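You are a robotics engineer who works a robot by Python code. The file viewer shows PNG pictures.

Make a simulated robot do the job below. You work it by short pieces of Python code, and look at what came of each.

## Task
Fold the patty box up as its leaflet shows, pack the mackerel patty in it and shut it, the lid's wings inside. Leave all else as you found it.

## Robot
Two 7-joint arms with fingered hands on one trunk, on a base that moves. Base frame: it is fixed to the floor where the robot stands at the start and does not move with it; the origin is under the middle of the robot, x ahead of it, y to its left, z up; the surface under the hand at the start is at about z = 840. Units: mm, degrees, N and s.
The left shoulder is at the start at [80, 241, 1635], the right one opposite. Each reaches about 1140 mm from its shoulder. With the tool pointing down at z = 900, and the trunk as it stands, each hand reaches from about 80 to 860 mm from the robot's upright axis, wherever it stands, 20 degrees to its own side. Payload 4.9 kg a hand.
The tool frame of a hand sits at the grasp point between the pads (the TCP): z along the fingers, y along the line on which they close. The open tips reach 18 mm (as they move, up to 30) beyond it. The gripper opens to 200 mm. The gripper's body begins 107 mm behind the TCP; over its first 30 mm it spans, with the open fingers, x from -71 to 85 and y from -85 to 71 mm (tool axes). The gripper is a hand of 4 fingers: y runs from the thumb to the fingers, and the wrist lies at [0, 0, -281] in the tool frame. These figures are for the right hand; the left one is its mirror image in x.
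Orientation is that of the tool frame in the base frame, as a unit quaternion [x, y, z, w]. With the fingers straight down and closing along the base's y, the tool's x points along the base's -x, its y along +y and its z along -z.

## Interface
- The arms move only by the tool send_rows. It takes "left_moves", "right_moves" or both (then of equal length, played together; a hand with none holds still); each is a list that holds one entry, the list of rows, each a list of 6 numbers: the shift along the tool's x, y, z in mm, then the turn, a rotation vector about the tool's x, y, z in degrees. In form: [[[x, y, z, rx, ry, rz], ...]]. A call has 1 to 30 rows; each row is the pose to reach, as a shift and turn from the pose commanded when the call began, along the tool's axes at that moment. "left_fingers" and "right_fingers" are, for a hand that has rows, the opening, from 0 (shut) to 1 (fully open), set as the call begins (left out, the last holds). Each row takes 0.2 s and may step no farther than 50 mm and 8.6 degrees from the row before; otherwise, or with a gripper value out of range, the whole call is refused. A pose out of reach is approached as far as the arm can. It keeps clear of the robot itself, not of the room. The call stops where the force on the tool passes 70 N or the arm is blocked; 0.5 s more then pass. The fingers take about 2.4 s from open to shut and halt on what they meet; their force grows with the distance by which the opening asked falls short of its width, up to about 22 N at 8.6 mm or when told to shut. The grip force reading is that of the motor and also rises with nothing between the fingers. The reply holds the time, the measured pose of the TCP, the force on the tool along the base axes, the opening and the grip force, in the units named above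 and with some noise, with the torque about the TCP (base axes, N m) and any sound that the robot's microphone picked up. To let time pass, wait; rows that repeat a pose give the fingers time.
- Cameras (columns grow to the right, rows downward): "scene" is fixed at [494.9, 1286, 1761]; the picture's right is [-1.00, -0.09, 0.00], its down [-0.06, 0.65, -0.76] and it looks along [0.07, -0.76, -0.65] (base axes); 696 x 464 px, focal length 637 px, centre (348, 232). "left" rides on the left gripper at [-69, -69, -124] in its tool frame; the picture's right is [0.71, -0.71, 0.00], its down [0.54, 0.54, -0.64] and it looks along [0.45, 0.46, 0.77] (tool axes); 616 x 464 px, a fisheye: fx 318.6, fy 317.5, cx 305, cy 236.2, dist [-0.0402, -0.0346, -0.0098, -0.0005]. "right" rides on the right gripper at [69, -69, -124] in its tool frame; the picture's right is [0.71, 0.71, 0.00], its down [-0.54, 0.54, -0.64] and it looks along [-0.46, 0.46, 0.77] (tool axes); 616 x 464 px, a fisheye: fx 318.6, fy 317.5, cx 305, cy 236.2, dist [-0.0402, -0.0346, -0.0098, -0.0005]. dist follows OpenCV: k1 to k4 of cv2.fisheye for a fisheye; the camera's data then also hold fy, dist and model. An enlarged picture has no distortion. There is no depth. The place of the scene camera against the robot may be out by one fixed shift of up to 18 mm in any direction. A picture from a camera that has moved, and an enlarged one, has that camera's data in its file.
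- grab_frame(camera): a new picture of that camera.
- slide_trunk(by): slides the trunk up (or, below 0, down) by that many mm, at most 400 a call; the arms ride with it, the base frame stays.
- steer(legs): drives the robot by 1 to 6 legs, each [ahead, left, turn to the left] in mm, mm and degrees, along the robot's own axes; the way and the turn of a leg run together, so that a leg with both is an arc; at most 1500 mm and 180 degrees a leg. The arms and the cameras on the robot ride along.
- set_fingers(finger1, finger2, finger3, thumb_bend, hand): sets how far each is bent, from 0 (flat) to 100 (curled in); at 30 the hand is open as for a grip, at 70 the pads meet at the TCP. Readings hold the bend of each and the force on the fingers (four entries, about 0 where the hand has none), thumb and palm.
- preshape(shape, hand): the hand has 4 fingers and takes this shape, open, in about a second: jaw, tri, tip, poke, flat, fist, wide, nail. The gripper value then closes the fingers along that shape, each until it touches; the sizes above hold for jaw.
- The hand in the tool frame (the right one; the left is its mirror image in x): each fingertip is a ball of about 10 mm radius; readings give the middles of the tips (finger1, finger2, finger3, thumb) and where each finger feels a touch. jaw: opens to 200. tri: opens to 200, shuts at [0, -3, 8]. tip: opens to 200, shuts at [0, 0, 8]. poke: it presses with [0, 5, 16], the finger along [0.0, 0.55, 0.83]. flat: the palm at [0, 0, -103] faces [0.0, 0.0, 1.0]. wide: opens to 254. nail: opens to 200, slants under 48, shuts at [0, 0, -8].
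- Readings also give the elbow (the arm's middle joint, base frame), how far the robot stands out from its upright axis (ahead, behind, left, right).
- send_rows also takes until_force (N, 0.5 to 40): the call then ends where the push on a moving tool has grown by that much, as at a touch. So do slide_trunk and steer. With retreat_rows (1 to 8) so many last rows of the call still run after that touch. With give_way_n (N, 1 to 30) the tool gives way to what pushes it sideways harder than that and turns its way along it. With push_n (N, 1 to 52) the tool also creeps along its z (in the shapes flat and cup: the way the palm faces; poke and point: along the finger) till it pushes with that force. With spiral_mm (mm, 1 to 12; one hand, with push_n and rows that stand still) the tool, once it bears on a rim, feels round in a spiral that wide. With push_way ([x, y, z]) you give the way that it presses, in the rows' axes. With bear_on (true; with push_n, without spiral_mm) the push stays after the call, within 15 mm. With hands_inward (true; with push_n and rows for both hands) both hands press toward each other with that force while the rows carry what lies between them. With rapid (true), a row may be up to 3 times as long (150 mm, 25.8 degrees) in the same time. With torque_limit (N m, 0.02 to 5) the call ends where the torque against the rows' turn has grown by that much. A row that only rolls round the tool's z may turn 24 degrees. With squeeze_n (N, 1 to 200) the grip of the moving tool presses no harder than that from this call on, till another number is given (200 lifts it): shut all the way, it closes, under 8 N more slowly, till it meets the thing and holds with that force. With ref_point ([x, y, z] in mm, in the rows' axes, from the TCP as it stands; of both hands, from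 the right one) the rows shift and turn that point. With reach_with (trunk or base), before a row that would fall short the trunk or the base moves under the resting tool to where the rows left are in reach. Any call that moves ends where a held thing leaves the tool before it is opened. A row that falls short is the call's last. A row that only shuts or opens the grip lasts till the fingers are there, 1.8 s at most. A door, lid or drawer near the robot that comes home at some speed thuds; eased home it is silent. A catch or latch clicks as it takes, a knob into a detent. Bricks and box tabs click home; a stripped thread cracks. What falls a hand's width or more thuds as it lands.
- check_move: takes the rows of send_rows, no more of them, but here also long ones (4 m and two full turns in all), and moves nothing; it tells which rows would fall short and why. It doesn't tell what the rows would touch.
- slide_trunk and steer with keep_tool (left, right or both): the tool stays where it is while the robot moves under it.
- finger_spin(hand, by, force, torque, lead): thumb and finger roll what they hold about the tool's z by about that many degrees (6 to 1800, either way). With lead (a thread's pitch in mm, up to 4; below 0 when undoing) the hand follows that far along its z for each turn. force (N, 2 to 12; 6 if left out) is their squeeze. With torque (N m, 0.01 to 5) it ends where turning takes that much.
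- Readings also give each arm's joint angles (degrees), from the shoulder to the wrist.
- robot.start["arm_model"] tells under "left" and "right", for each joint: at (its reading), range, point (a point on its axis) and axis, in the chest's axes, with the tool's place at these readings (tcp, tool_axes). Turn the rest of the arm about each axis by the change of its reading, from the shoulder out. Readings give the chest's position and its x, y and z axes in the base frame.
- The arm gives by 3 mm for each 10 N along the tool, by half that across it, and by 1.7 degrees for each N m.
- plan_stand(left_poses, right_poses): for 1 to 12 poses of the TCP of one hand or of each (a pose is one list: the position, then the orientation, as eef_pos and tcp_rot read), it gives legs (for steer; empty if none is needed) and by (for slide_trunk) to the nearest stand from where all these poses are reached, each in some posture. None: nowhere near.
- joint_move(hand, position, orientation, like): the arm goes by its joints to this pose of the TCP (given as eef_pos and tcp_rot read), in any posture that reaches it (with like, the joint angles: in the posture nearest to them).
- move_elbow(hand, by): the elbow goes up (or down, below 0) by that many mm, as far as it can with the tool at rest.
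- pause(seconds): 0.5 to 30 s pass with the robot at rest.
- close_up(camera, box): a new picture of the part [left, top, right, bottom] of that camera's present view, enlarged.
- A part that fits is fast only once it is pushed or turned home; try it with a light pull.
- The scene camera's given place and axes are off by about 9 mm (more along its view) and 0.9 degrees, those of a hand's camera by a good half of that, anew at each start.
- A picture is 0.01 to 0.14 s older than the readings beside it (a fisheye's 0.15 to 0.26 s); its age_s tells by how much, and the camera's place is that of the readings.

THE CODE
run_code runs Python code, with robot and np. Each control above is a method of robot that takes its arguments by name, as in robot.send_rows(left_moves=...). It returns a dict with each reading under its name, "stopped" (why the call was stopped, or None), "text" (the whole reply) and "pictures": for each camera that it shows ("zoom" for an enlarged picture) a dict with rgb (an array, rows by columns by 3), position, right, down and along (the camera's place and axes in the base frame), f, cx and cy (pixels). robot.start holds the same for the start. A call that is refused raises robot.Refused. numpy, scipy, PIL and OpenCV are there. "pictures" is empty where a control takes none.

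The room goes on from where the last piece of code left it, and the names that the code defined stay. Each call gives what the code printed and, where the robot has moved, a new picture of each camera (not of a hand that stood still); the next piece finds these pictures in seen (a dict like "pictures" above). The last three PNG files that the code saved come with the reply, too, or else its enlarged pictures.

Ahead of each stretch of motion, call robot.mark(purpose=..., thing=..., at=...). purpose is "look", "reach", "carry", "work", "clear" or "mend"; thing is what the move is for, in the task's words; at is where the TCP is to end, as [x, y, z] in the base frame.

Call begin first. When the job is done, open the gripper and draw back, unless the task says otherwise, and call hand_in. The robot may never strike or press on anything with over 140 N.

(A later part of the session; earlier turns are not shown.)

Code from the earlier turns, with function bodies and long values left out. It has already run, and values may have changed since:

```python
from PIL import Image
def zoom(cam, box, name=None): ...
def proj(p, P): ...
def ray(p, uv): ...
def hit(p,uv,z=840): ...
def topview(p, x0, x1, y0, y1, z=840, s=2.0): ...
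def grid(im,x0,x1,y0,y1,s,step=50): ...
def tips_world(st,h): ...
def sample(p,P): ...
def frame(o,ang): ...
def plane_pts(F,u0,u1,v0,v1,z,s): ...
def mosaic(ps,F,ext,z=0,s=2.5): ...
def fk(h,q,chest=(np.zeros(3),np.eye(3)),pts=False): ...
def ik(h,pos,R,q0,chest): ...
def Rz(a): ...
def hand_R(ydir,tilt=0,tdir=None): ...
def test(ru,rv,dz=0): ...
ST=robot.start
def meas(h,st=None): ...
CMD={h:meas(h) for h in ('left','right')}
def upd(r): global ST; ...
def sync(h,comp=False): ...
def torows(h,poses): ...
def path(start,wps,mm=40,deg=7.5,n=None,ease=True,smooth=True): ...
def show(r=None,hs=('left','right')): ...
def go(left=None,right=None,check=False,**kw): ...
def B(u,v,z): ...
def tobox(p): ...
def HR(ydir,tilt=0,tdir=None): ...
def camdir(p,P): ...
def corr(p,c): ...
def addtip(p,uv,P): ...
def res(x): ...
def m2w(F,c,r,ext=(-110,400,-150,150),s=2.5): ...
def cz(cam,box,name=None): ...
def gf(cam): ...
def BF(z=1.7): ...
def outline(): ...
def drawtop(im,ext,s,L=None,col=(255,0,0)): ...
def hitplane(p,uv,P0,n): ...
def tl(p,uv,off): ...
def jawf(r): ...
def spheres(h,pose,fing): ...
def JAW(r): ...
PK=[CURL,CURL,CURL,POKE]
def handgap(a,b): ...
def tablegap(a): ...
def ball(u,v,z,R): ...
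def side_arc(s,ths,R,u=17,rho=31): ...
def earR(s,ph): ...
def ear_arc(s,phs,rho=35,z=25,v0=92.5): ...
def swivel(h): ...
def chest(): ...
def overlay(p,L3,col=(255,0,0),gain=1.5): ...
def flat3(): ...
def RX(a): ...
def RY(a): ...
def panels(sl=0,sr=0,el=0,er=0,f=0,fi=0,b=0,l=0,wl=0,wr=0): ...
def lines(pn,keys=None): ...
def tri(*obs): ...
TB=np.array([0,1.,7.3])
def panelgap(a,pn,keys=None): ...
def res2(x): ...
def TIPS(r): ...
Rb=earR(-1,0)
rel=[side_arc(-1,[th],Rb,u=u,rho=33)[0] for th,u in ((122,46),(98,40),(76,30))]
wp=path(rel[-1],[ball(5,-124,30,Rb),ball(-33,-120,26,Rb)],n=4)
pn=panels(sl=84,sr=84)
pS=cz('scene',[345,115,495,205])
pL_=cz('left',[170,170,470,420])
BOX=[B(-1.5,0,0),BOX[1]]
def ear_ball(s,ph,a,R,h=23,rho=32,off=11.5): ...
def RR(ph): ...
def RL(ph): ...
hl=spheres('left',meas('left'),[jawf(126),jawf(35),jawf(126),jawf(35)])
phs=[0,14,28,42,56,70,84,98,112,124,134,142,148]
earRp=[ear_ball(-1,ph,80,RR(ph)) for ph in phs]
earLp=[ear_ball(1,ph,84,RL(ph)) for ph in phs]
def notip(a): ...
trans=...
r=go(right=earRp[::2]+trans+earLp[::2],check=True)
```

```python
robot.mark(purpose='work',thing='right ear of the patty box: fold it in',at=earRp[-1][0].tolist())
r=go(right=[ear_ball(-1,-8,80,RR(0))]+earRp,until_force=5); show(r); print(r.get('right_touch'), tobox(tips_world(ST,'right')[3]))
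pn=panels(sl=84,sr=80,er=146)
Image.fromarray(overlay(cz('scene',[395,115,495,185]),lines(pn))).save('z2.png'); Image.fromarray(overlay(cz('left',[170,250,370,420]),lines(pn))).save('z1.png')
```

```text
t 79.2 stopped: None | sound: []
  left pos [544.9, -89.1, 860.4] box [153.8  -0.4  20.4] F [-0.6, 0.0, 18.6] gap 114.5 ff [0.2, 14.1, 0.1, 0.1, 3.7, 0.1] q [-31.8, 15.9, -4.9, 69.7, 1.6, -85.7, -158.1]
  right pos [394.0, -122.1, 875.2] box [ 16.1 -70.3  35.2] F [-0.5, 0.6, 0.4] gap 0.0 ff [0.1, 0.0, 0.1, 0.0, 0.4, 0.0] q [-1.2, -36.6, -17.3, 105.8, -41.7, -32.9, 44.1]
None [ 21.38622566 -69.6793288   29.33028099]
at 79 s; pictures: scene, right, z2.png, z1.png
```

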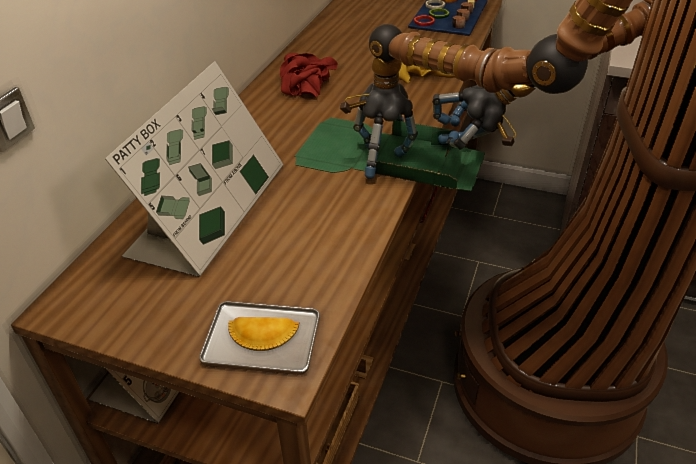

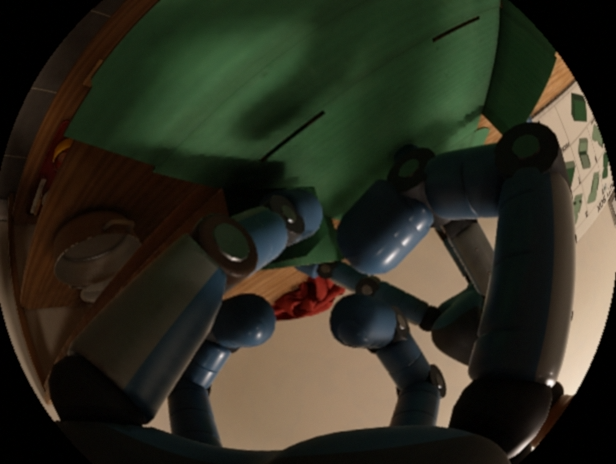

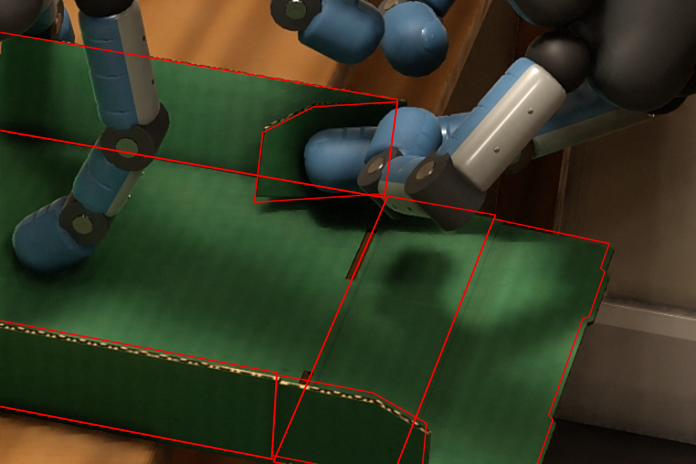

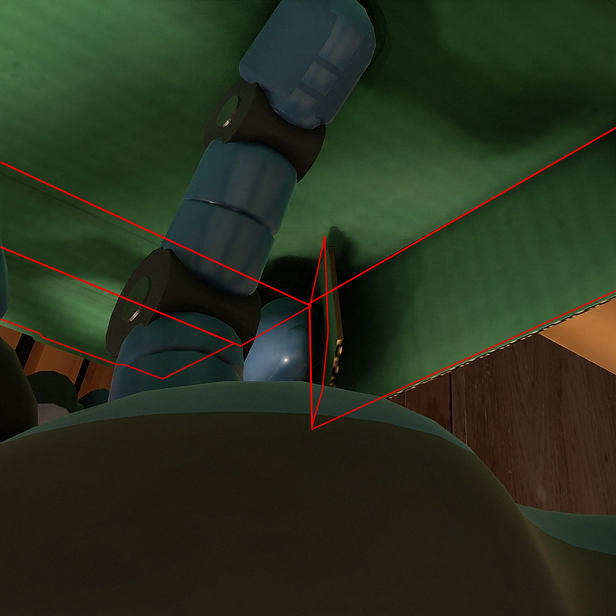

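```python
robot.mark(purpose='reach',thing='left ear of the patty box',at=trans[-1][0].tolist())
r=go(right=trans); show(r); print(tobox(tips_world(ST,'right')[3]))
pn=panels(sl=84,sr=80,er=80)
pS=cz('scene',[395,115,495,195]); pL_=cz('left',[170,250,370,420])
Image.fromarray(overlay(pS,lines(pn))).save('z2.png'); Image.fromarray(overlay(pL_,lines(pn))).save('z1.png')
```

```text
t 83.8 stopped: None | sound: []
  left pos [544.8, -88.8, 860.4] box [153.7  -0.1  20.4] F [-0.4, 0.9, 17.9] gap 114.5 ff [0.4, 14.1, 0.4, 0.0, 3.6, 0.0] q [-31.8, 15.8, -4.9, 69.7, 1.5, -85.7, -158.0]
  right pos [387.4, 71.6, 872.0] box [-39.  115.5  32. ] F [0.2, -1.2, -0.6] gap 0.0 ff [0.0, 0.0, 0.0, 0.0, 0.0, 0.0] q [-15.0, -2.1, -54.5, 81.1, -45.3, -89.1, 103.7]
[-34.00782514 113.85520075  26.12579858]
at 84 s; pictures: scene, right, z2.png, z1.png
```

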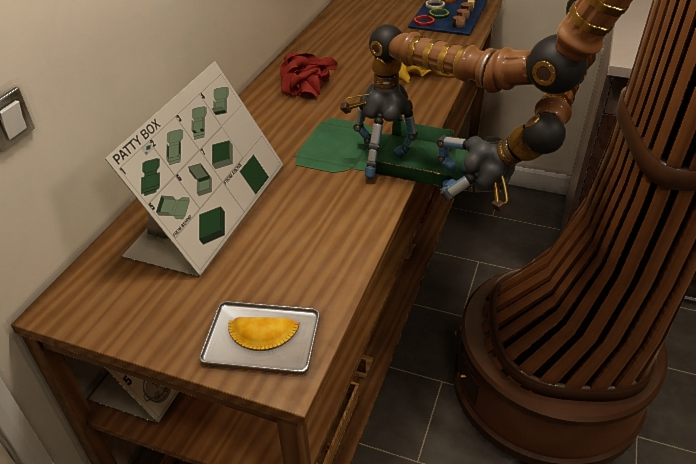

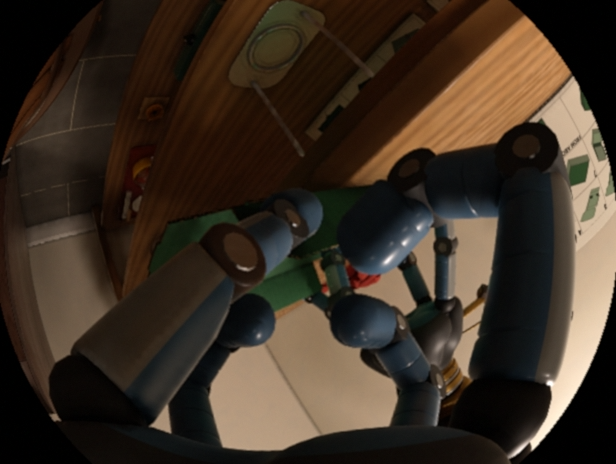

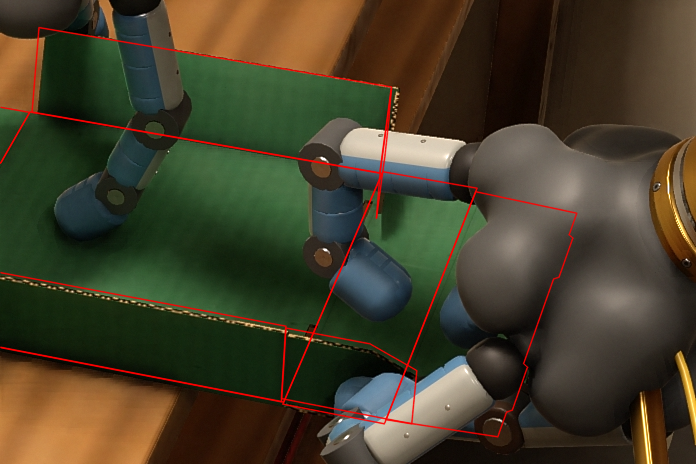

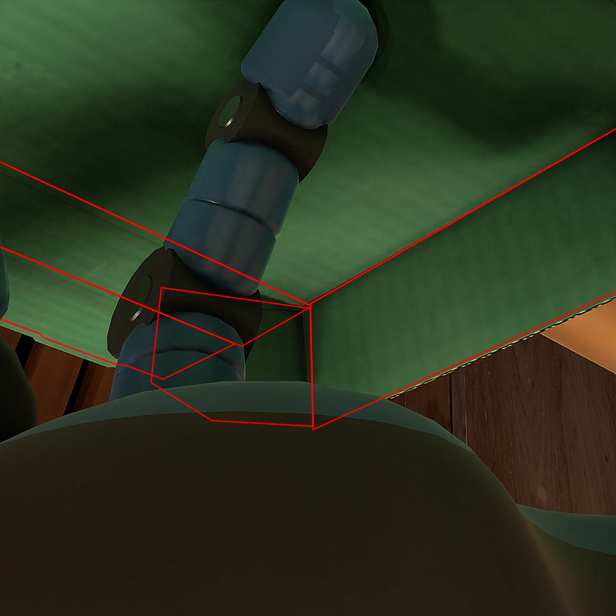

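```python
earLp=[ear_ball(1,ph,82,RL(ph)) for ph in phs[:-1]+[149]]
robot.mark(purpose='work',thing='left ear of the patty box: fold it in',at=earLp[-1][0].tolist())
r=go(right=earLp,until_force=5); show(r); print(r.get('right_touch'), tobox(tips_world(ST,'right')[3]))
pn=panels(sl=82,sr=80,er=78,el=148)
Image.fromarray(overlay(cz('scene',[395,115,495,195]),lines(pn))).save('z2.png')
```

```text
t 88.2 stopped: None | sound: []
  left pos [544.9, -88.9, 860.4] box [153.8  -0.2  20.4] F [-1.1, 1.2, 18.5] gap 114.5 ff [0.4, 14.4, 0.3, 0.0, 3.5, 0.0] q [-31.8, 15.9, -4.9, 69.6, 1.5, -85.7, -158.0]
  right pos [429.8, 13.5, 877.3] box [16.6 70.  37.3] F [-1.4, 0.6, 0.8] gap 0.0 ff [0.1, 0.1, 0.1, 0.0, 0.4, 0.1] q [-13.9, -14.2, -36.5, 90.9, -53.3, -69.2, 83.6]
[None, None, None, [6.9, -1.8, 19.0]] [21.86274009 69.19561109 31.42362541]
at 88 s; pictures: scene, right, z2.png
```

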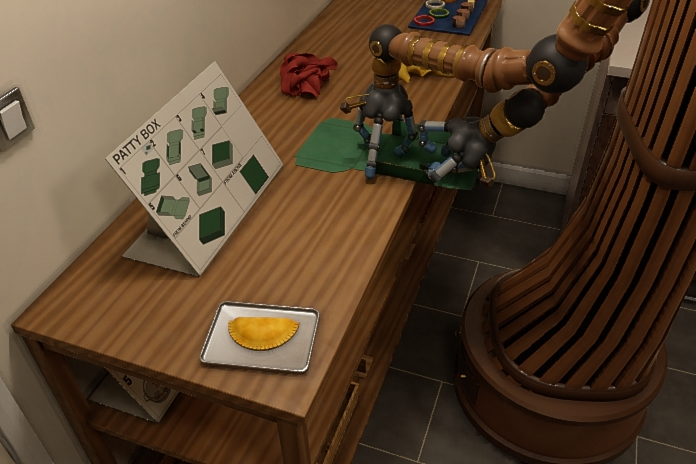

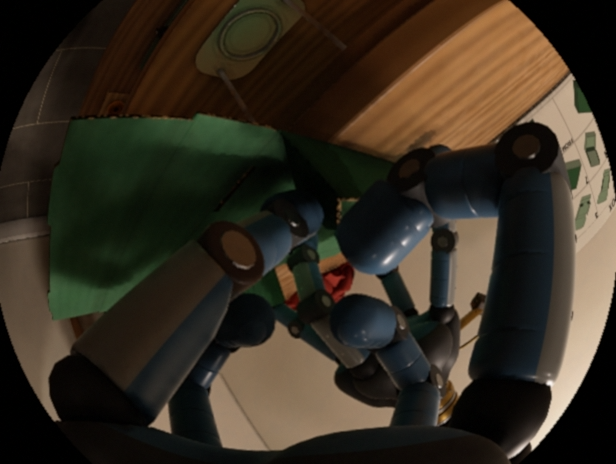

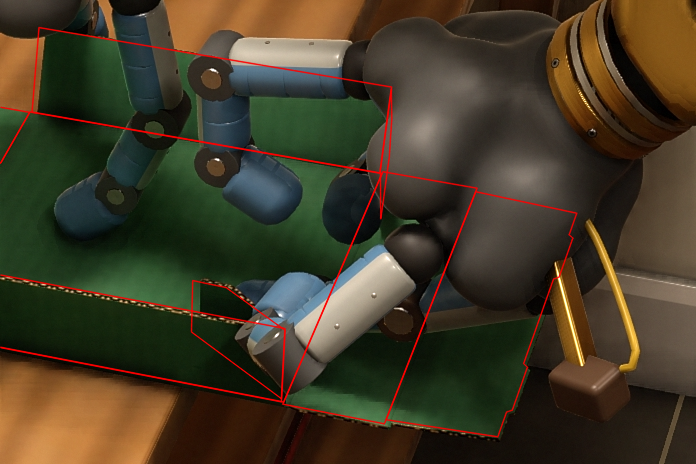

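```python
def f2(u,v,z,R,r): return (B(u,v,z)-R@np.array([0,r,8.]),R)
def front_ball(al,d=70,off=11.5):
    a=np.radians(al); return (-d*np.cos(a)-off*np.sin(a), 2+d*np.sin(a)-off*np.cos(a))
def inner_ball(be,rho=32,off=11.5):
    b=np.radians(be); return (1.5+rho*np.sin(b)-off*np.cos(b), 45+rho*np.cos(b)+off*np.sin(b))
rA=85
def RA(al): return HR(np.interp(al,[0,20,90],[42,40,0]),np.interp(al,[0,20,90],[52,50,25]))
stage=f2(-120,-85,5,RA(0),110)
under=[f2(-108,-72,-14,RA(0),rA),f2(-76,-58,-18,RA(0),rA)]
als=[0,10,20,30,40,50,60,70,80]
A=[]
for al in als:
    u,z=front_ball(al,np.interp(al,[0,40,80],[74,70,68])); A.append(f2(u,np.interp(al,[0,20,90],[-58,-55,0]),z,RA(al),rA))
for be in (0,18,35):
    u,z=inner_ball(be,29); A.append(f2(u,0,z,RA(90),rA))
hl=spheres('left',meas('left'),[jawf(126),jawf(35),jawf(126),jawf(35)])
def nof2(a):
    m=~np.isin(a[2],['f2.tip']); return tuple(x[m] for x in a)
for p,st_ in zip([stage]+under+A,[(0,0)]*3+[(a,0) for a in als]+[(90,0),(90,18),(90,35)]):
    a=spheres('right',p,TIPS(rA)); print(st_,(p[0]-281*p[1][:,2]).round(0),handgap(a,hl)[0],tablegap(a),panelgap(nof2(a),panels(sl=82,sr=80,el=80,er=80,f=st_[0],fi=st_[1])))
back=path(CMD['right'],[ear_ball(1,110,82,RL(140)),ball(-40,35,40,HR(0,44)),(B(-110,-50,20),HR(20,47)),stage],mm=35)
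print(len(back),[panelgap(spheres('right',p,PK),panels(sl=82,sr=80,er=78,el=78),['sideL','earR','front','inner'])[0] for p in back])
r=go(right=back+under+A,check=True)
```

```text
(0, 0) [  -4. -238.  936.] 227.6 (np.float64(115.1), np.str_('f3.tip')) (35.0, 'f2.2', 'inner')
(0, 0) [  25. -221.  937.] 198.9 (np.float64(91.8), np.str_('f3.tip')) (11.4, 'f2.2', 'inner')
(0, 0) [  59. -216.  933.] 168.3 (np.float64(59.8), np.str_('f3.tip')) (-12.1, 'f2.2', 'inner')
(0, 0) [  61. -216.  941.] 163.3 (np.float64(57.8), np.str_('f3.tip')) (-10.7, 'f2.2', 'inner')
(10, 0) [  61. -210.  959.] 157.7 (np.float64(61.1), np.str_('f3.tip')) (-11.9, 'f2.2', 'inner')
(20, 0) [  64. -204.  976.] 151.0 (np.float64(62.3), np.str_('f3.tip')) (-11.0, 'f2.2', 'inner')
(30, 0) [  67. -169. 1005.] 141.2 (np.float64(76.3), np.str_('f3.tip')) (-11.6, 'f2.2', 'inner')
(40, 0) [  76. -135. 1032.] 130.7 (np.float64(88.8), np.str_('f3.tip')) (-10.7, 'f2.2', 'inner')
(50, 0) [  90. -103. 1058.] 119.8 (np.float64(95.9), np.str_('f2.tip')) (-7.6, 'f2.2', 'inner')
(60, 0) [ 110.  -72. 1081.] 108.3 (np.float64(92.1), np.str_('f2.tip')) (-4.3, 'f2.2', 'inner')
(70, 0) [ 134.  -44. 1102.] 96.4 (np.float64(87.7), np.str_('f2.tip')) (-1.8, 'f2.2', 'inner')
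(80, 0) [ 161.  -19. 1120.] 84.2 (np.float64(82.6), np.str_('f2.tip')) (-0.5, 'f2.2', 'inner')
(90, 0) [ 194.    3. 1140.] 70.7 (np.float64(79.7), np.str_('f2.tip')) (-1.6, 'f2.2', 'inner')
(90, 18) [ 203.    0. 1142.] 61.4 (np.float64(76.5), np.str_('f2.tip')) (-0.3, 'f2.2', 'inner')
(90, 35) [ 212.   -2. 1141.] 52.1 (np.float64(71.7), np.str_('f2.tip')) (0.9, 'f2.2', 'inner')
11 [15.0, 25.1, 29.3, 24.9, 16.4, 9.5, 16.6, 36.3, 51.5, 64.8, 74.4]
every row is in reach
right fingertips at the last pose, as now bent (base frame): [[320.0, 5.0, 924.0], [341.0, -36.0, 938.0], [303.0, -61.0, 923.0], [330.0, -33.0, 882.0]]
at 88 s; pictures: scene
```

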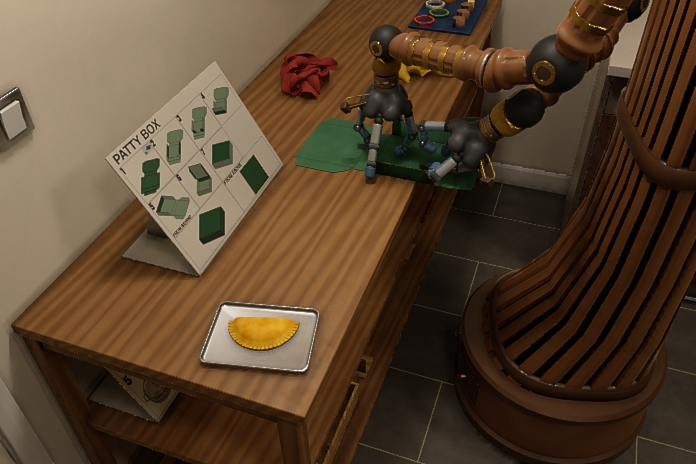

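```python
robot.mark(purpose='reach',thing='front wall of the patty box',at=stage[0].tolist())
r=go(right=back); show(r)
r=upd(robot.preshape(shape='tip',hand='right')); print(r['right_fingertips'],tobox(tips_world(ST,'right')[1]))
pn=panels(sl=82,sr=80,er=78,el=78)
pS=cz('scene',[385,115,495,195]); Image.fromarray(overlay(pS,lines(pn))).save('z2.png')
```

```text
t 90.8 stopped: None | sound: []
  left pos [544.7, -89.4, 860.3] box [153.7  -0.7  20.3] F [-1.7, 1.3, 17.8] gap 114.5 ff [0.5, 14.0, 0.1, 0.0, 3.4, 0.1] q [-31.7, 15.9, -4.9, 69.7, 1.6, -85.7, -158.1]
  right pos [193.3, -138.7, 764.4] box [-173.9 -136.9  -75.6] F [-1.0, -0.5, -0.5] gap 0.0 ff [0.0, 0.1, 0.0, 0.0, 0.1, 0.0] q [-55.5, -42.8, -9.1, 82.3, -105.3, -32.1, 125.6]
[[144.2, 0.1, -11.4], [0.3, 108.6, 8.3], [-142.9, 0.1, -11.3], [-0.8, -105.9, 10.2]] [-120.32576333  -87.73363745    5.03201233]
at 92 s; pictures: scene, right, z2.png
```

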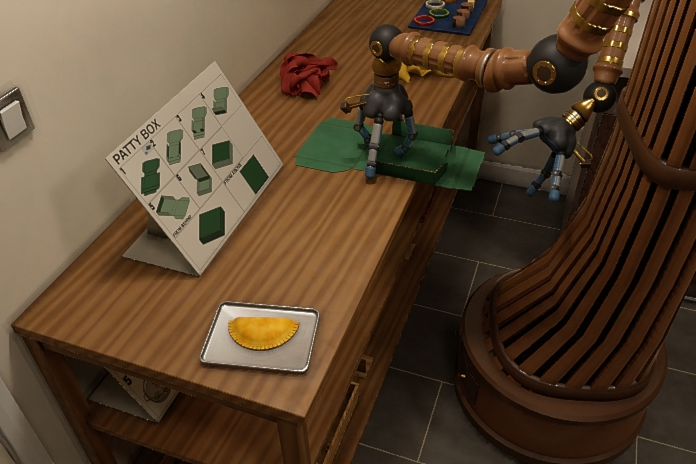

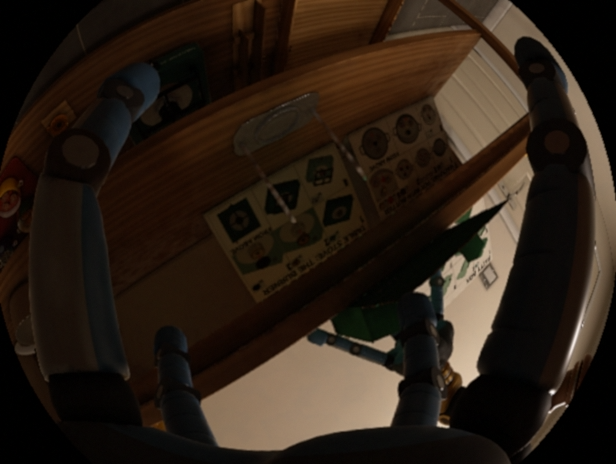

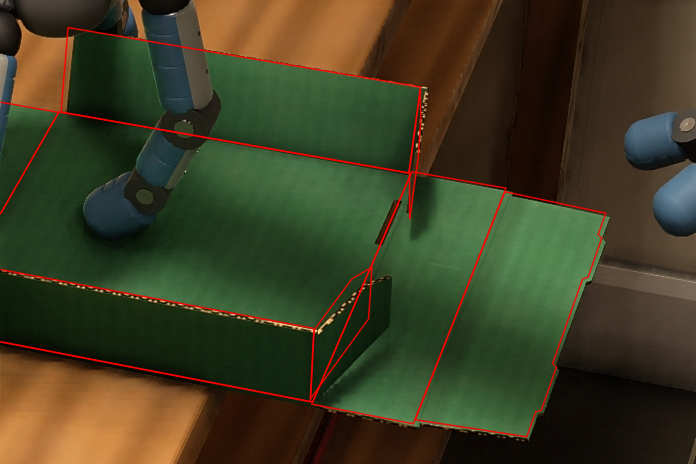

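```python
sync('right')
under=[f2(-104,-72,-16,RA(0),110),f2(-78,-58,-20,RA(0),110)]
A1=[]
for al in [0,9,18,27,36,45]:
    u,z=front_ball(al,np.interp(al,[0,40,80],[74,70,68])); A1.append(f2(u,np.interp(al,[0,20,90],[-58,-55,0]),z,RA(al),110))
pp=path(CMD['right'],under,n=4)
print([tablegap(spheres('right',p,TIPS(110)))[0] for p in pp+A1])
r=go(right=pp+A1,check=True)
if 'every row is in reach' in r['text']:
    robot.mark(purpose='work',thing='front wall of the patty box: fold it up',at=A1[-1][0].tolist())
    r=go(right=pp+A1); show(r); print(r.get('right_touch'),tobox(tips_world(ST,'right')[1]))
    pn=panels(sl=82,sr=80,er=82,el=78,f=35,fi=35)
    pS=cz('scene',[385,115,495,195]); Image.fromarray(overlay(pS,lines(pn))).save('z2.png')
```

```text
[np.float64(110.7), np.float64(99.6), np.float64(83.4), np.float64(73.2), np.float64(69.2), np.float64(72.7), np.float64(74.4), np.float64(85.9), np.float64(99.3), np.float64(97.5)]
every row is in reach
right fingertips at the last pose, as now bent (base frame): [[210.0, 56.0, 827.0], [332.0, -68.0, 883.0], [266.0, -227.0, 827.0], [172.0, -99.0, 740.0]]
t 94.9 stopped: None | sound: []
  left pos [544.6, -89.1, 860.3] box [153.6  -0.4  20.3] F [0.8, 0.8, 18.3] gap 114.9 ff [0.7, 14.0, 0.3, 0.0, 3.4, 0.0] q [-31.7, 15.9, -4.9, 69.6, 1.6, -85.6, -158.1]
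  right pos [244.7, -85.4, 817.8] box [-137.6  -72.4  -22.2] F [-1.6, 0.5, 0.9] gap 199.6 ff [0.1, 1.4, 0.0, 0.1, 0.1, 0.0] q [-35.4, -41.3, -13.7, 99.7, -57.5, -35.2, 73.4]
[None, [-5.4, 118.5, 7.4], None, None] [-58.30937966 -33.99904911  44.45311023]
at 95 s; pictures: scene, right, z2.png
```

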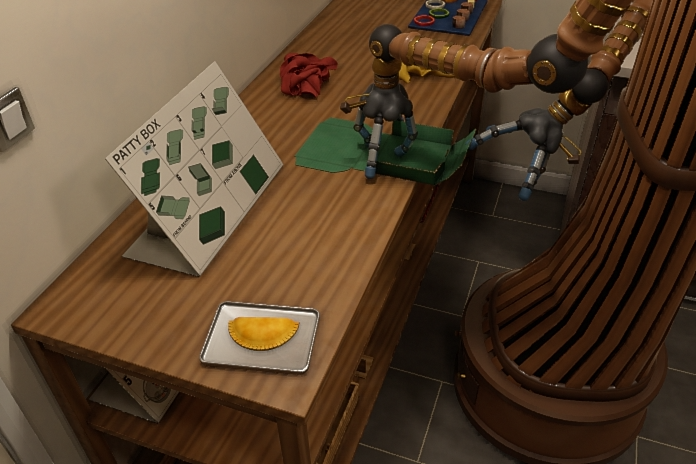

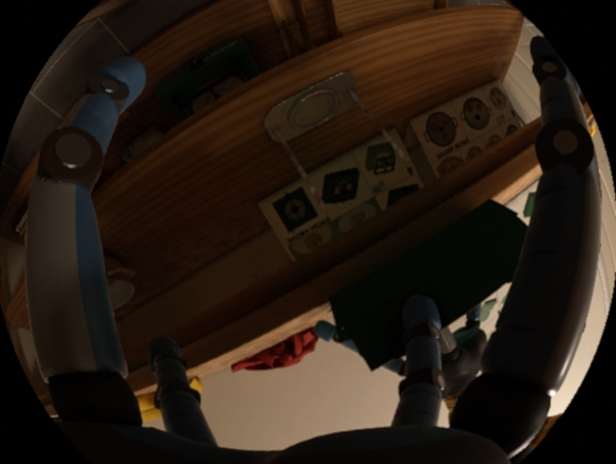

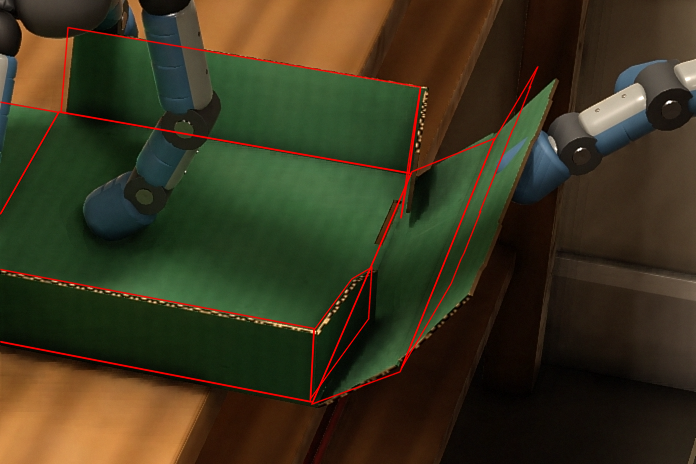

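```python
A2=[]; seq=[('a',52),('a',60),('a',68),('a',76),('a',84),('b',0),('b',12),('b',23),('b',33),('b',40)]
for i,(k,x) in enumerate(seq):
    rr=max(40,110-41.7*0.2*(i+1))
    if k=='a':
        u,z=front_ball(x,69,10); al=x
    else:
        u,z=inner_ball(x,29,10); al=90
    A2.append(f2(u,np.interp(al,[0,20,90],[-58,-55,0]),z,RA(al),rr))
    a=spheres('right',A2[-1],TIPS(rr)); print(k,x,round(rr),tobox(A2[-1][0]).round(0),handgap(a,hl)[0],tablegap(a)[0],panelgap(nof2(a),panels(sl=82,sr=80,el=90,er=90,f=al,fi=x if k=='b' else 20)))
r=go(right=A2,check=True)
if 'every row is in reach' in r['text']:
    robot.mark(purpose='work',thing='front wall of the patty box: fold it up against the ears',at=A2[-1][0].tolist())
    r=go(right=A2,right_fingers=0.3); show(r); print(r.get('right_touch'),tobox(tips_world(ST,'right')[1]))
    pn=panels(sl=82,sr=80,er=90,el=90,f=90,fi=40)
    pS=cz('scene',[385,115,495,195]); Image.fromarray(overlay(pS,lines(pn))).save('z2.png')
    Image.fromarray(overlay(cz('left',[100,220,320,420]),lines(pn))).save('z1.png')
```

```text
a 52 102 [-129.  -61.   -7.] 116.0 94.2 (7.3, 'f2.2', 'inner')
a 60 93 [-120.  -47.    9.] 106.9 91.5 (7.2, 'f2.2', 'inner')
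a 68 85 [-109.  -34.   23.] 97.5 88.3 (7.1, 'f2.2', 'inner')
a 76 77 [-96. -21.  35.] 87.3 84.6 (7.0, 'f2.2', 'inner')
a 84 68 [-81.  -9.  46.] 76.9 80.6 (6.9, 'f2.2', 'inner')
b 0 60 [-66.  -0.  56.] 67.2 78.9 (-7.0, 'f2.2', 'inner')
b 12 52 [-52.  -0.  61.] 60.7 76.8 (-3.9, 'f2.2', 'inner')
b 23 43 [-39.  -0.  65.] 54.3 74.1 (-3.0, 'f2.2', 'inner')
b 33 40 [-31.   0.  65.] 48.7 71.1 (-2.1, 'f2.2', 'inner')
b 40 40 [-27.  -0.  64.] 44.9 68.7 (-1.5, 'f2.2', 'inner')
every row is in reach
right fingertips at the last pose, as now bent (base frame): [[402.0, 101.0, 917.0], [471.0, -66.0, 944.0], [328.0, -181.0, 916.0], [278.0, -17.0, 851.0]]
t 97.4 stopped: None | sound: []
  left pos [544.5, -89.0, 860.3] box [153.4  -0.4  20.3] F [-1.5, -0.1, 17.8] gap 115.0 ff [0.9, 14.4, 0.4, 0.1, 3.6, 0.1] q [-31.8, 15.7, -4.9, 69.9, 1.5, -85.7, -158.0]
  right pos [370.8, -40.6, 905.3] box [-26.9   2.7  65.3] F [-1.7, -0.1, 1.7] gap 62.8 ff [0.0, 1.5, 0.0, 0.1, 0.0, 0.0] q [-21.7, -23.5, -19.6, 111.3, -28.6, -74.6, 57.5]
[None, [-2.0, 40.8, 13.0], None, None] [ 6.85571893  2.34346238 74.89192051]
at 98 s; pictures: scene, right, z2.png, z1.png
```

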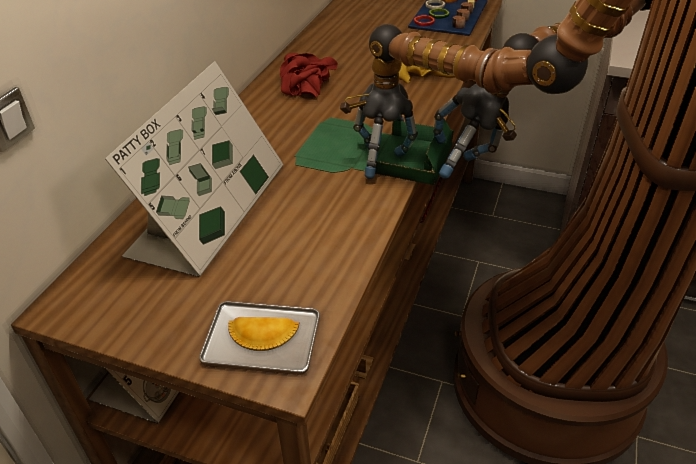

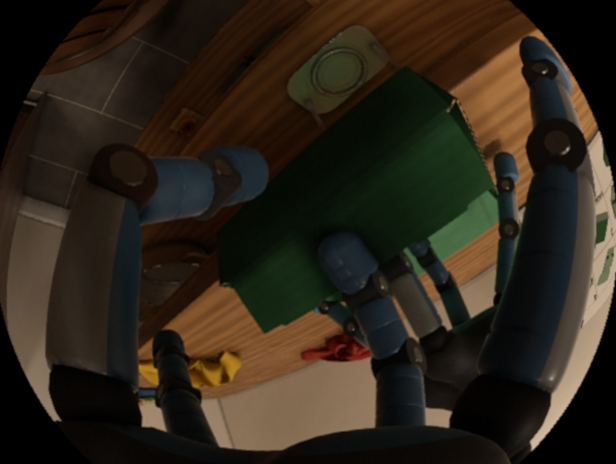

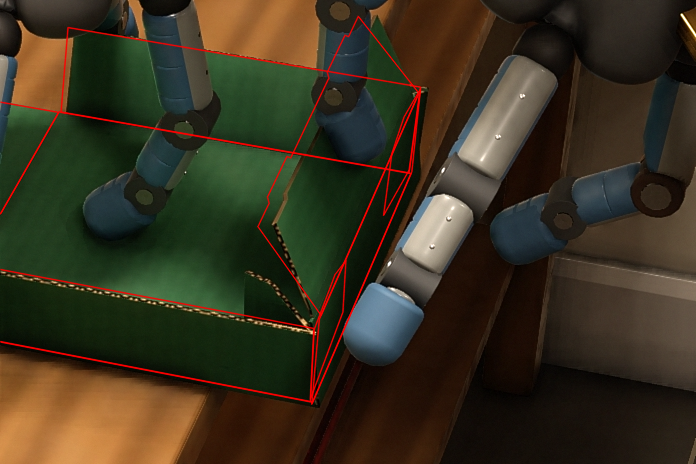

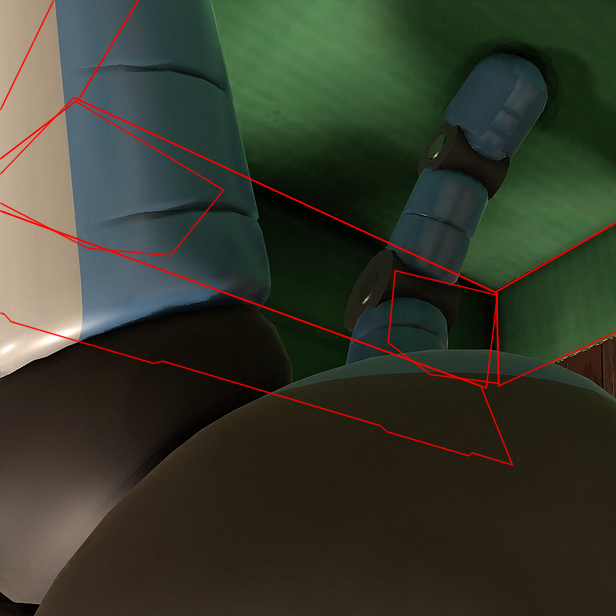

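```python
def br(p,g=2.0): return np.clip(p['rgb']*g,0,255).astype(np.uint8)
pS=cz('scene',[412,140,457,185]); Image.fromarray(br(pS)).save('z1.png')
pA=cz('right',[390,55,510,175]); pB=cz('right',[190,215,310,335])
Image.fromarray(np.hstack([br(pA,2.5),br(pB,3.0)])).save('z2.png')
pS2=cz('scene',[425,112,470,157]); Image.fromarray(br(pS2,2.5)).save('z3.png')
```

```text
at 99 s; pictures: z1.png, z2.png, z3.png
```

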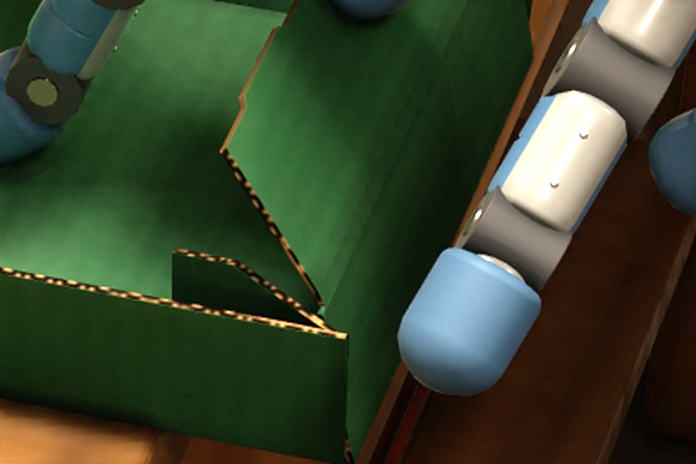

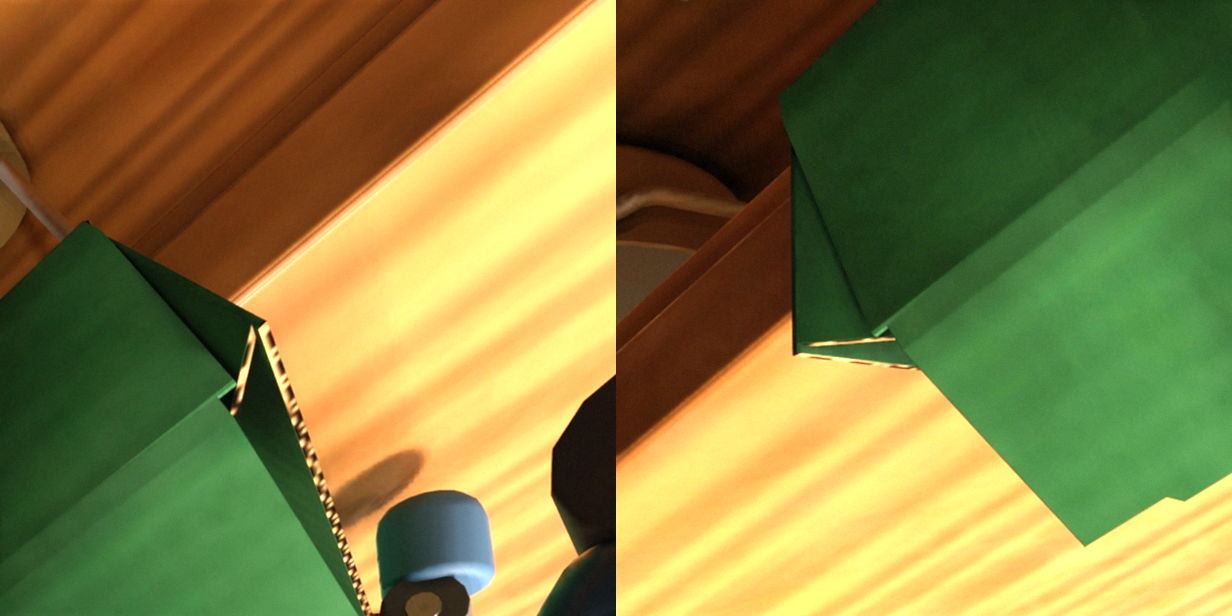

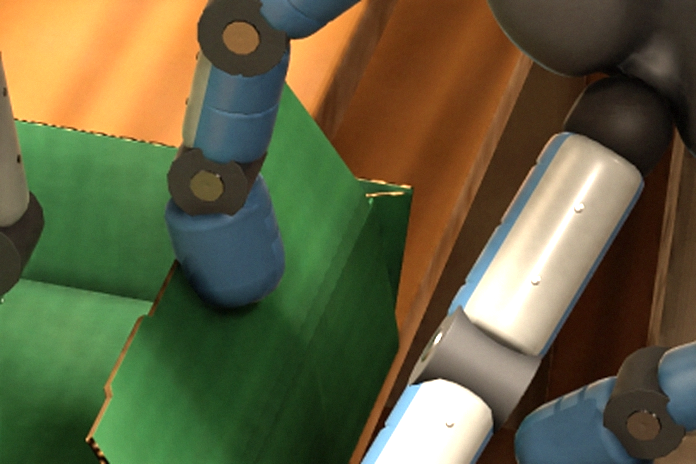

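```python
print('outer top left',tri((pS,(321,316)),(pA,(235,384))))
print('side top front left',tri((pS,(347,337)),(pA,(266,322))))
print('bottom left',tri((pS,(352,462)),(pA,(90,222))))
print('outer top right',tri((pS2,(368,205)),(pB,(872-616,334))))
print('side top front right',tri((pS2,(411,186)),(pB,(794-616,355))))
print('inner tip right',tri((pS2,(287,82)),(pB,(1085-616,545))))
print('bottom right',tri((pS2,(399,345)),(pB,(780-616,98))))
```

```text
outer top left (array([ 5.7, 97.7, 43.3]), [1.5, 1.5])
side top front left (array([ -2.3, 104.5,  43.6]), [1.7, 1.7])
bottom left (array([-4.7, 97.3,  3.9]), [1.6, 1.6])
outer top right (array([  6.4, -86.9,  41.5]), [1.2, 1.2])
side top front right (array([ -2.2, -95.6,  42.5]), [2.1, 2.1])
inner tip right (array([ 27.4, -74.9,  80. ]), [0.9, 0.9])
bottom right (array([ -6.5, -81.8,   4.8]), [2.1, 2.1])
at 99 s; pictures: none, as the robot has not moved
```

```python
tgt=f2(-15,0,70,RA(90),41)
robot.mark(purpose='mend',thing='front wall of the patty box: ease it back from between the side walls',at=tgt[0].tolist())
r=go(right=path(CMD['right'],[tgt],n=3,ease=False)); show(r,('right',)); print(r.get('right_touch'))
robot.mark(purpose='work',thing='side walls of the patty box: hold them upright',at=ST['left_eef_pos'])
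r=upd(robot.set_fingers(finger1=26,finger3=26,hand='left')); show(r,('left',)); print(r['left_fingertips'],r['left_bend'],r.get('left_touch'))
pS=cz('scene',[395,115,480,190]); Image.fromarray(br(pS,1.7)).save('z1.png')
```

```text
t 99.7 stopped: None | sound: []
  right pos [342.9, -34.3, 900.6] box [-55.4   1.8  60.6] F [-1.0, 0.0, 1.4] gap 59.7 ff [0.1, 0.5, 0.0, 0.1, 0.0, 0.0] q [-22.2, -25.5, -21.6, 111.3, -30.7, -73.9, 60.3]
[None, [-0.5, 64.6, 0.0], None, None]
t 100.9 stopped: None | sound: []
  left pos [544.7, -89.0, 860.3] box [153.6  -0.3  20.3] F [-1.8, 0.6, 18.9] gap 118.3 ff [0.0, 14.2, 0.0, 0.0, 4.0, 0.0] q [-31.7, 15.9, -5.0, 69.7, 1.6, -85.7, -158.1]
[[-128.6, -0.3, -0.7], [1.6, 33.6, 8.4], [133.1, -0.8, -3.1], [0.2, -30.7, 7.6]] [17.0, 60.0, 13.0, 60.0] [None, [-2.1, 31.8, 19.6], None, [-1.3, -32.5, 18.0]]
at 101 s; pictures: scene, right, left, z1.png
```

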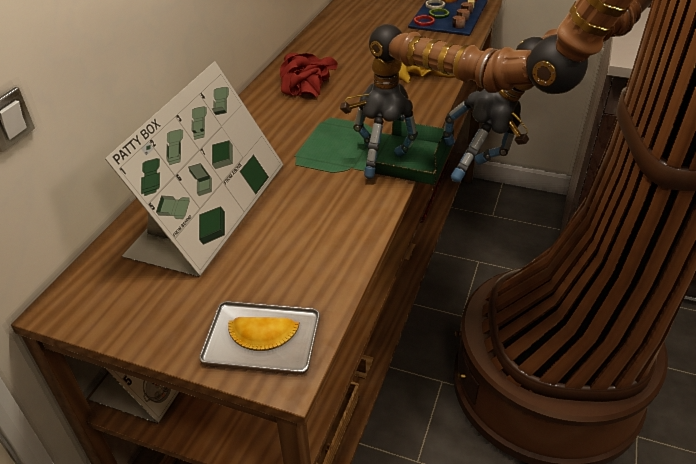

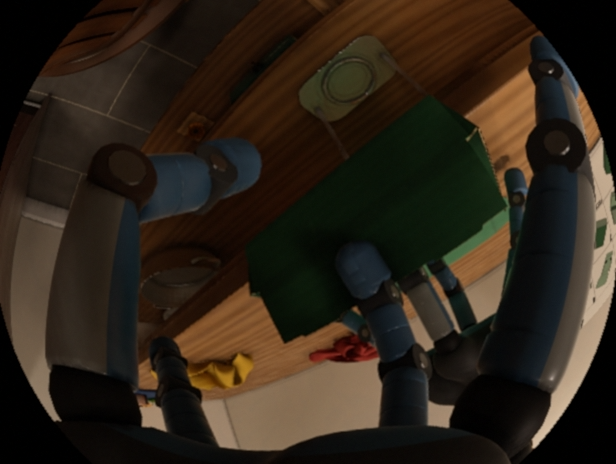

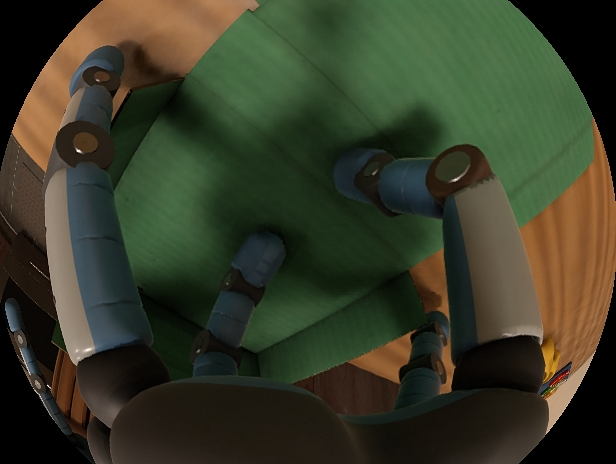

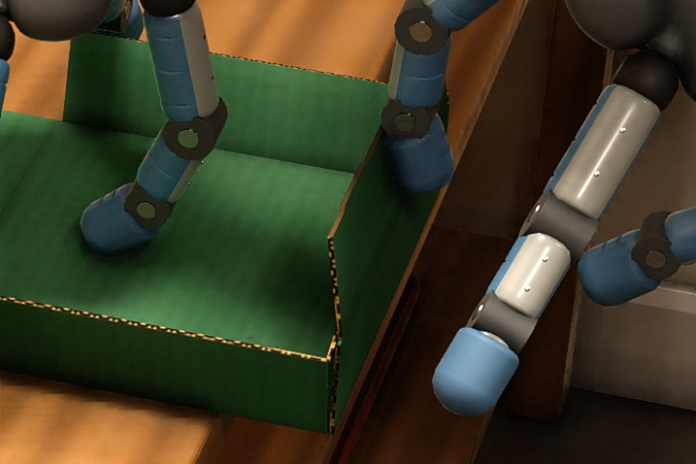

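```python
sync('left',True)
r=go(left=[CMD['left']]*4,push_n=17,bear_on=True); show(r,('left',)); print(r['left_fingertips'],r['left_bend'],r['left_touch'])
pS=cz('scene',[350,100,480,190]); Image.fromarray(br(pS,1.7)).save('z1.png')
```

```text
t 101.8 stopped: None | sound: []
  left pos [544.7, -89.0, 860.3] box [153.6  -0.3  20.3] F [-0.6, -0.5, 18.2] gap 118.3 ff [0.1, 13.9, 0.0, 0.0, 4.4, 0.1] q [-31.7, 15.8, -5.0, 69.8, 1.6, -85.7, -158.0]
[[-128.6, -0.3, -0.7], [1.0, 34.0, 6.8], [133.1, -0.8, -3.1], [0.2, -30.7, 7.6]] [17.0, 60.0, 13.0, 60.0] [None, [-2.1, 31.5, 18.1], None, [-1.4, -33.2, 18.4]]
at 102 s; pictures: scene, z1.png
```

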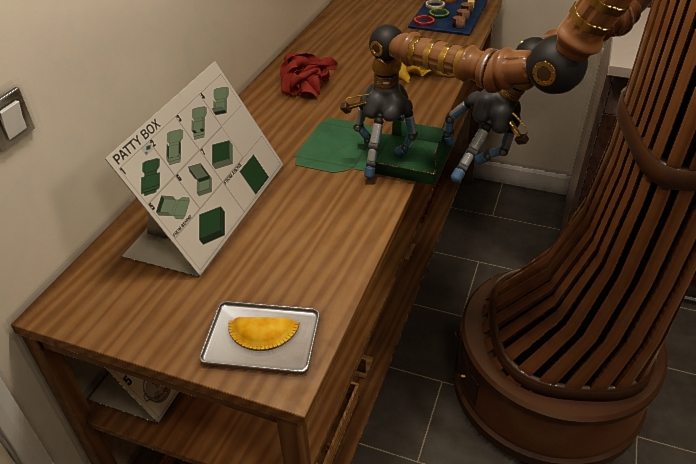

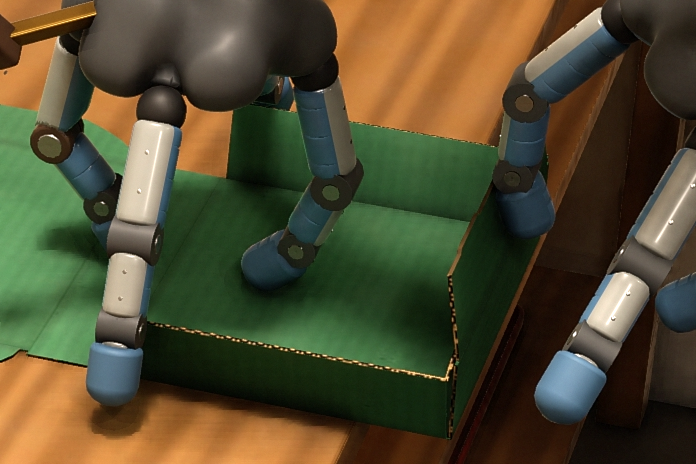

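```python
r=upd(robot.set_fingers(finger1=34,finger3=34,hand='left')); print(r['text'])
pS=cz('scene',[350,100,480,190]); Image.fromarray(br(pS,1.7)).save('z1.png')
```

```text
time: 102.8
left_eef_pos: [544.6, -89.0, 860.3]
left_tcp_rot: [-0.613, 0.79, 0.001, -0.002]
left_ft_force: [0.6, 1.4, 17.5]
left_mean force: [0.0, 0.43, 17.86]
left_moment: [0.16, 0.26, -0.05]
left_finger_gap: 99.5
left_gripper_force: 9.4
left_shape: fingers
left_bend: [30.0, 61.0, 14.0, 60.0]
left_finger forces: [1.3, 13.3, 0.0, 0.0, 3.8, 0.0]
left_fingertips: [[-110.2, 0.4, 7.1], [1.0, 34.0, 6.8], [131.5, 0.6, -2.0], [0.2, -30.7, 7.6]]
left_touch: [[-95.3, -0.3, -22.3], [-2.0, 31.7, 19.0], -, [0.7, -33.3, 18.0]]
left_joint angles: [-31.7, 15.8, -5.0, 69.8, 1.5, -85.7, -158.0]
left_elbow: [212.5, 153.1, 1217.4]
right_eef_pos: [343.1, -34.4, 900.5]
right_tcp_rot: [0.772, 0.597, 0.135, 0.17]
right_ft_force: [-0.7, -0.3, 1.2]
right_mean force: [-0.73, 0.07, 0.22]
right_moment: [-0.02, -0.03, 0.02]
right_finger_gap: 58.9
right_gripper_force: 0.1
right_shape: tip
right_bend: [0.0, 58.0, 0.0, 58.0]
right_finger forces: [0.0, 0.8, 0.0, 0.1, 0.0, 0.0]
right_fingertips: [[145.5, -0.1, -12.9], [0.0, 39.6, 7.9], [-146.2, 0.2, -12.5], [0.3, -40.4, 9.1]]
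right_touch: [-, [-0.1, 65.3, 0.5], -, -]
right_joint angles: [-22.1, -25.5, -21.6, 111.3, -30.6, -74.0, 60.3]
right_elbow: [-73.1, -287.2, 1215.6]
trunk travel left (down, up): [-652.0, 188.0]
robot x, y, heading: [-1.7, 2.0, 0.2]
stands out: [655.0, 300.0, 348.0, 367.0]
chest position: [0.9, -0.5, 1633.6]
chest axes: [[1.0, 0.0, -0.0007], [0.0, 1.0, 0.0004], [0.0007, -0.0004, 1.0]]
at 103 s; pictures: scene, left, z1.png
```

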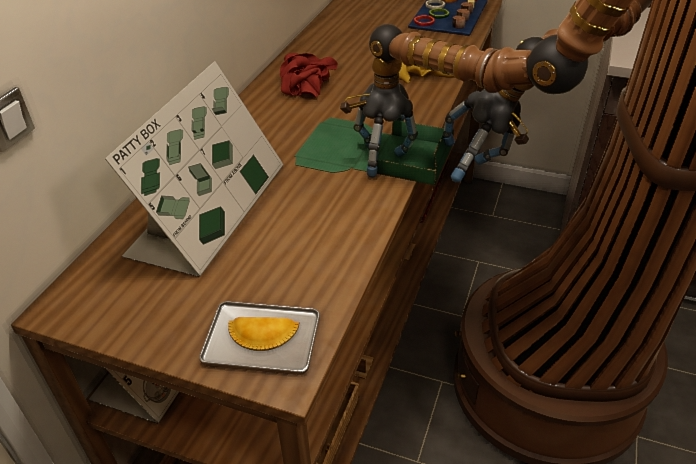

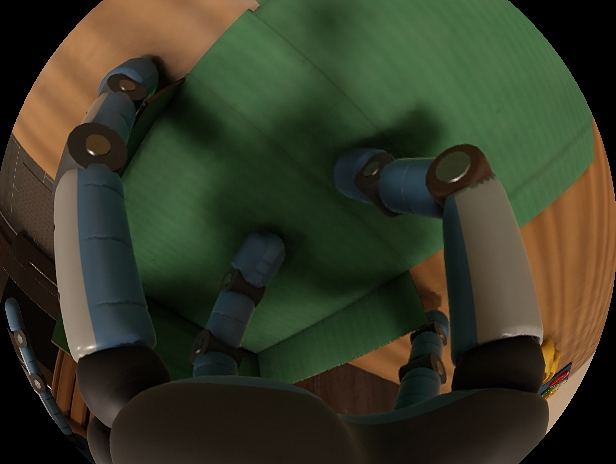

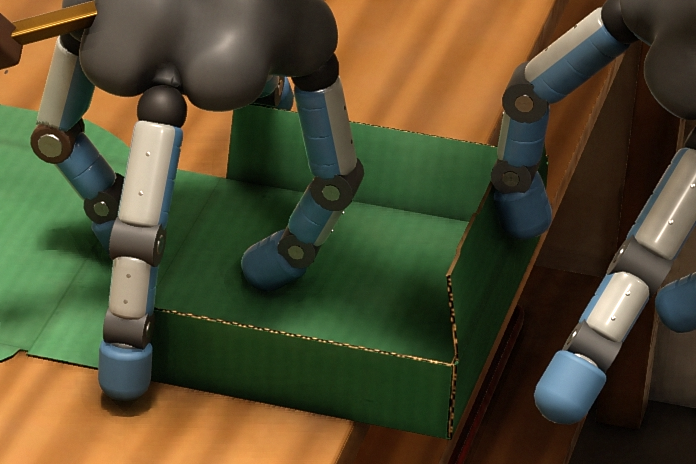

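```python
r=upd(robot.set_fingers(finger3=32,hand='left')); show(r,('left',)); print(r['left_fingertips'],r['left_bend'],r.get('left_touch'))
pS=cz('scene',[350,100,480,190]); Image.fromarray(br(pS,1.7)).save('z1.png')
```

```text
t 104.0 stopped: None | sound: []
  left pos [544.6, -89.0, 860.3] box [153.5  -0.3  20.3] F [-0.3, 1.5, 18.0] gap 96.7 ff [1.0, 13.5, 0.1, 0.0, 3.8, 0.2] q [-31.7, 15.8, -5.0, 69.8, 1.5, -85.7, -158.0]
[[-107.0, -0.4, 9.5], [1.0, 34.0, 6.8], [129.0, -0.5, -0.1], [0.2, -30.7, 7.6]] [31.0, 61.0, 17.0, 60.0] [[-94.0, 0.7, -23.5], [-2.7, 32.1, 18.7], None, [-0.2, -33.4, 18.2]]
at 104 s; pictures: scene, z1.png
```

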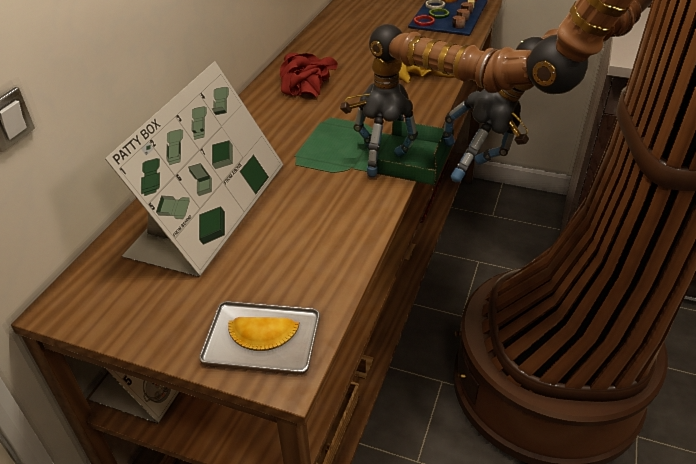

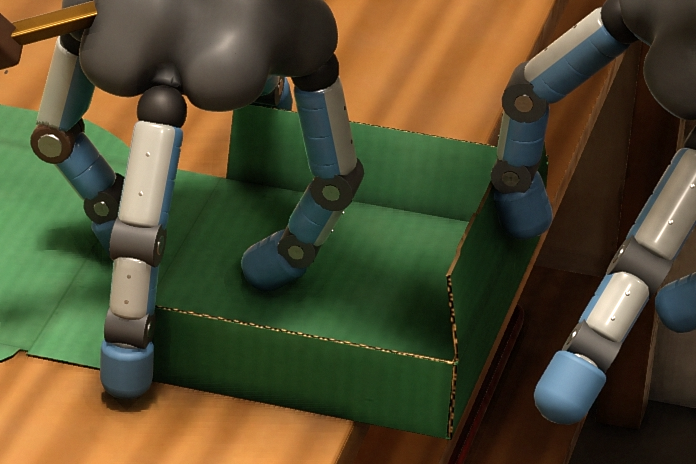

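```python
r=upd(robot.pause(seconds=3)); show(r,('left',)); print(r['left_fingertips'],r['left_bend'],r.get('left_touch'))
```

```text
t 107.0 stopped: None | sound: []
  left pos [544.6, -89.0, 860.3] box [153.5  -0.3  20.3] F [-0.2, -0.5, 18.0] gap 96.6 ff [0.9, 13.6, 0.0, 0.0, 3.8, 0.0] q [-31.7, 15.8, -5.0, 69.8, 1.5, -85.7, -158.0]
[[-107.0, -0.4, 9.5], [1.0, 34.0, 6.8], [128.6, -0.1, 0.6], [0.2, -30.7, 7.6]] [31.0, 61.0, 18.0, 60.0] [[-94.1, -0.1, -22.5], [-2.1, 32.2, 18.5], None, [-0.2, -32.9, 18.3]]
at 107 s; pictures: scene
```

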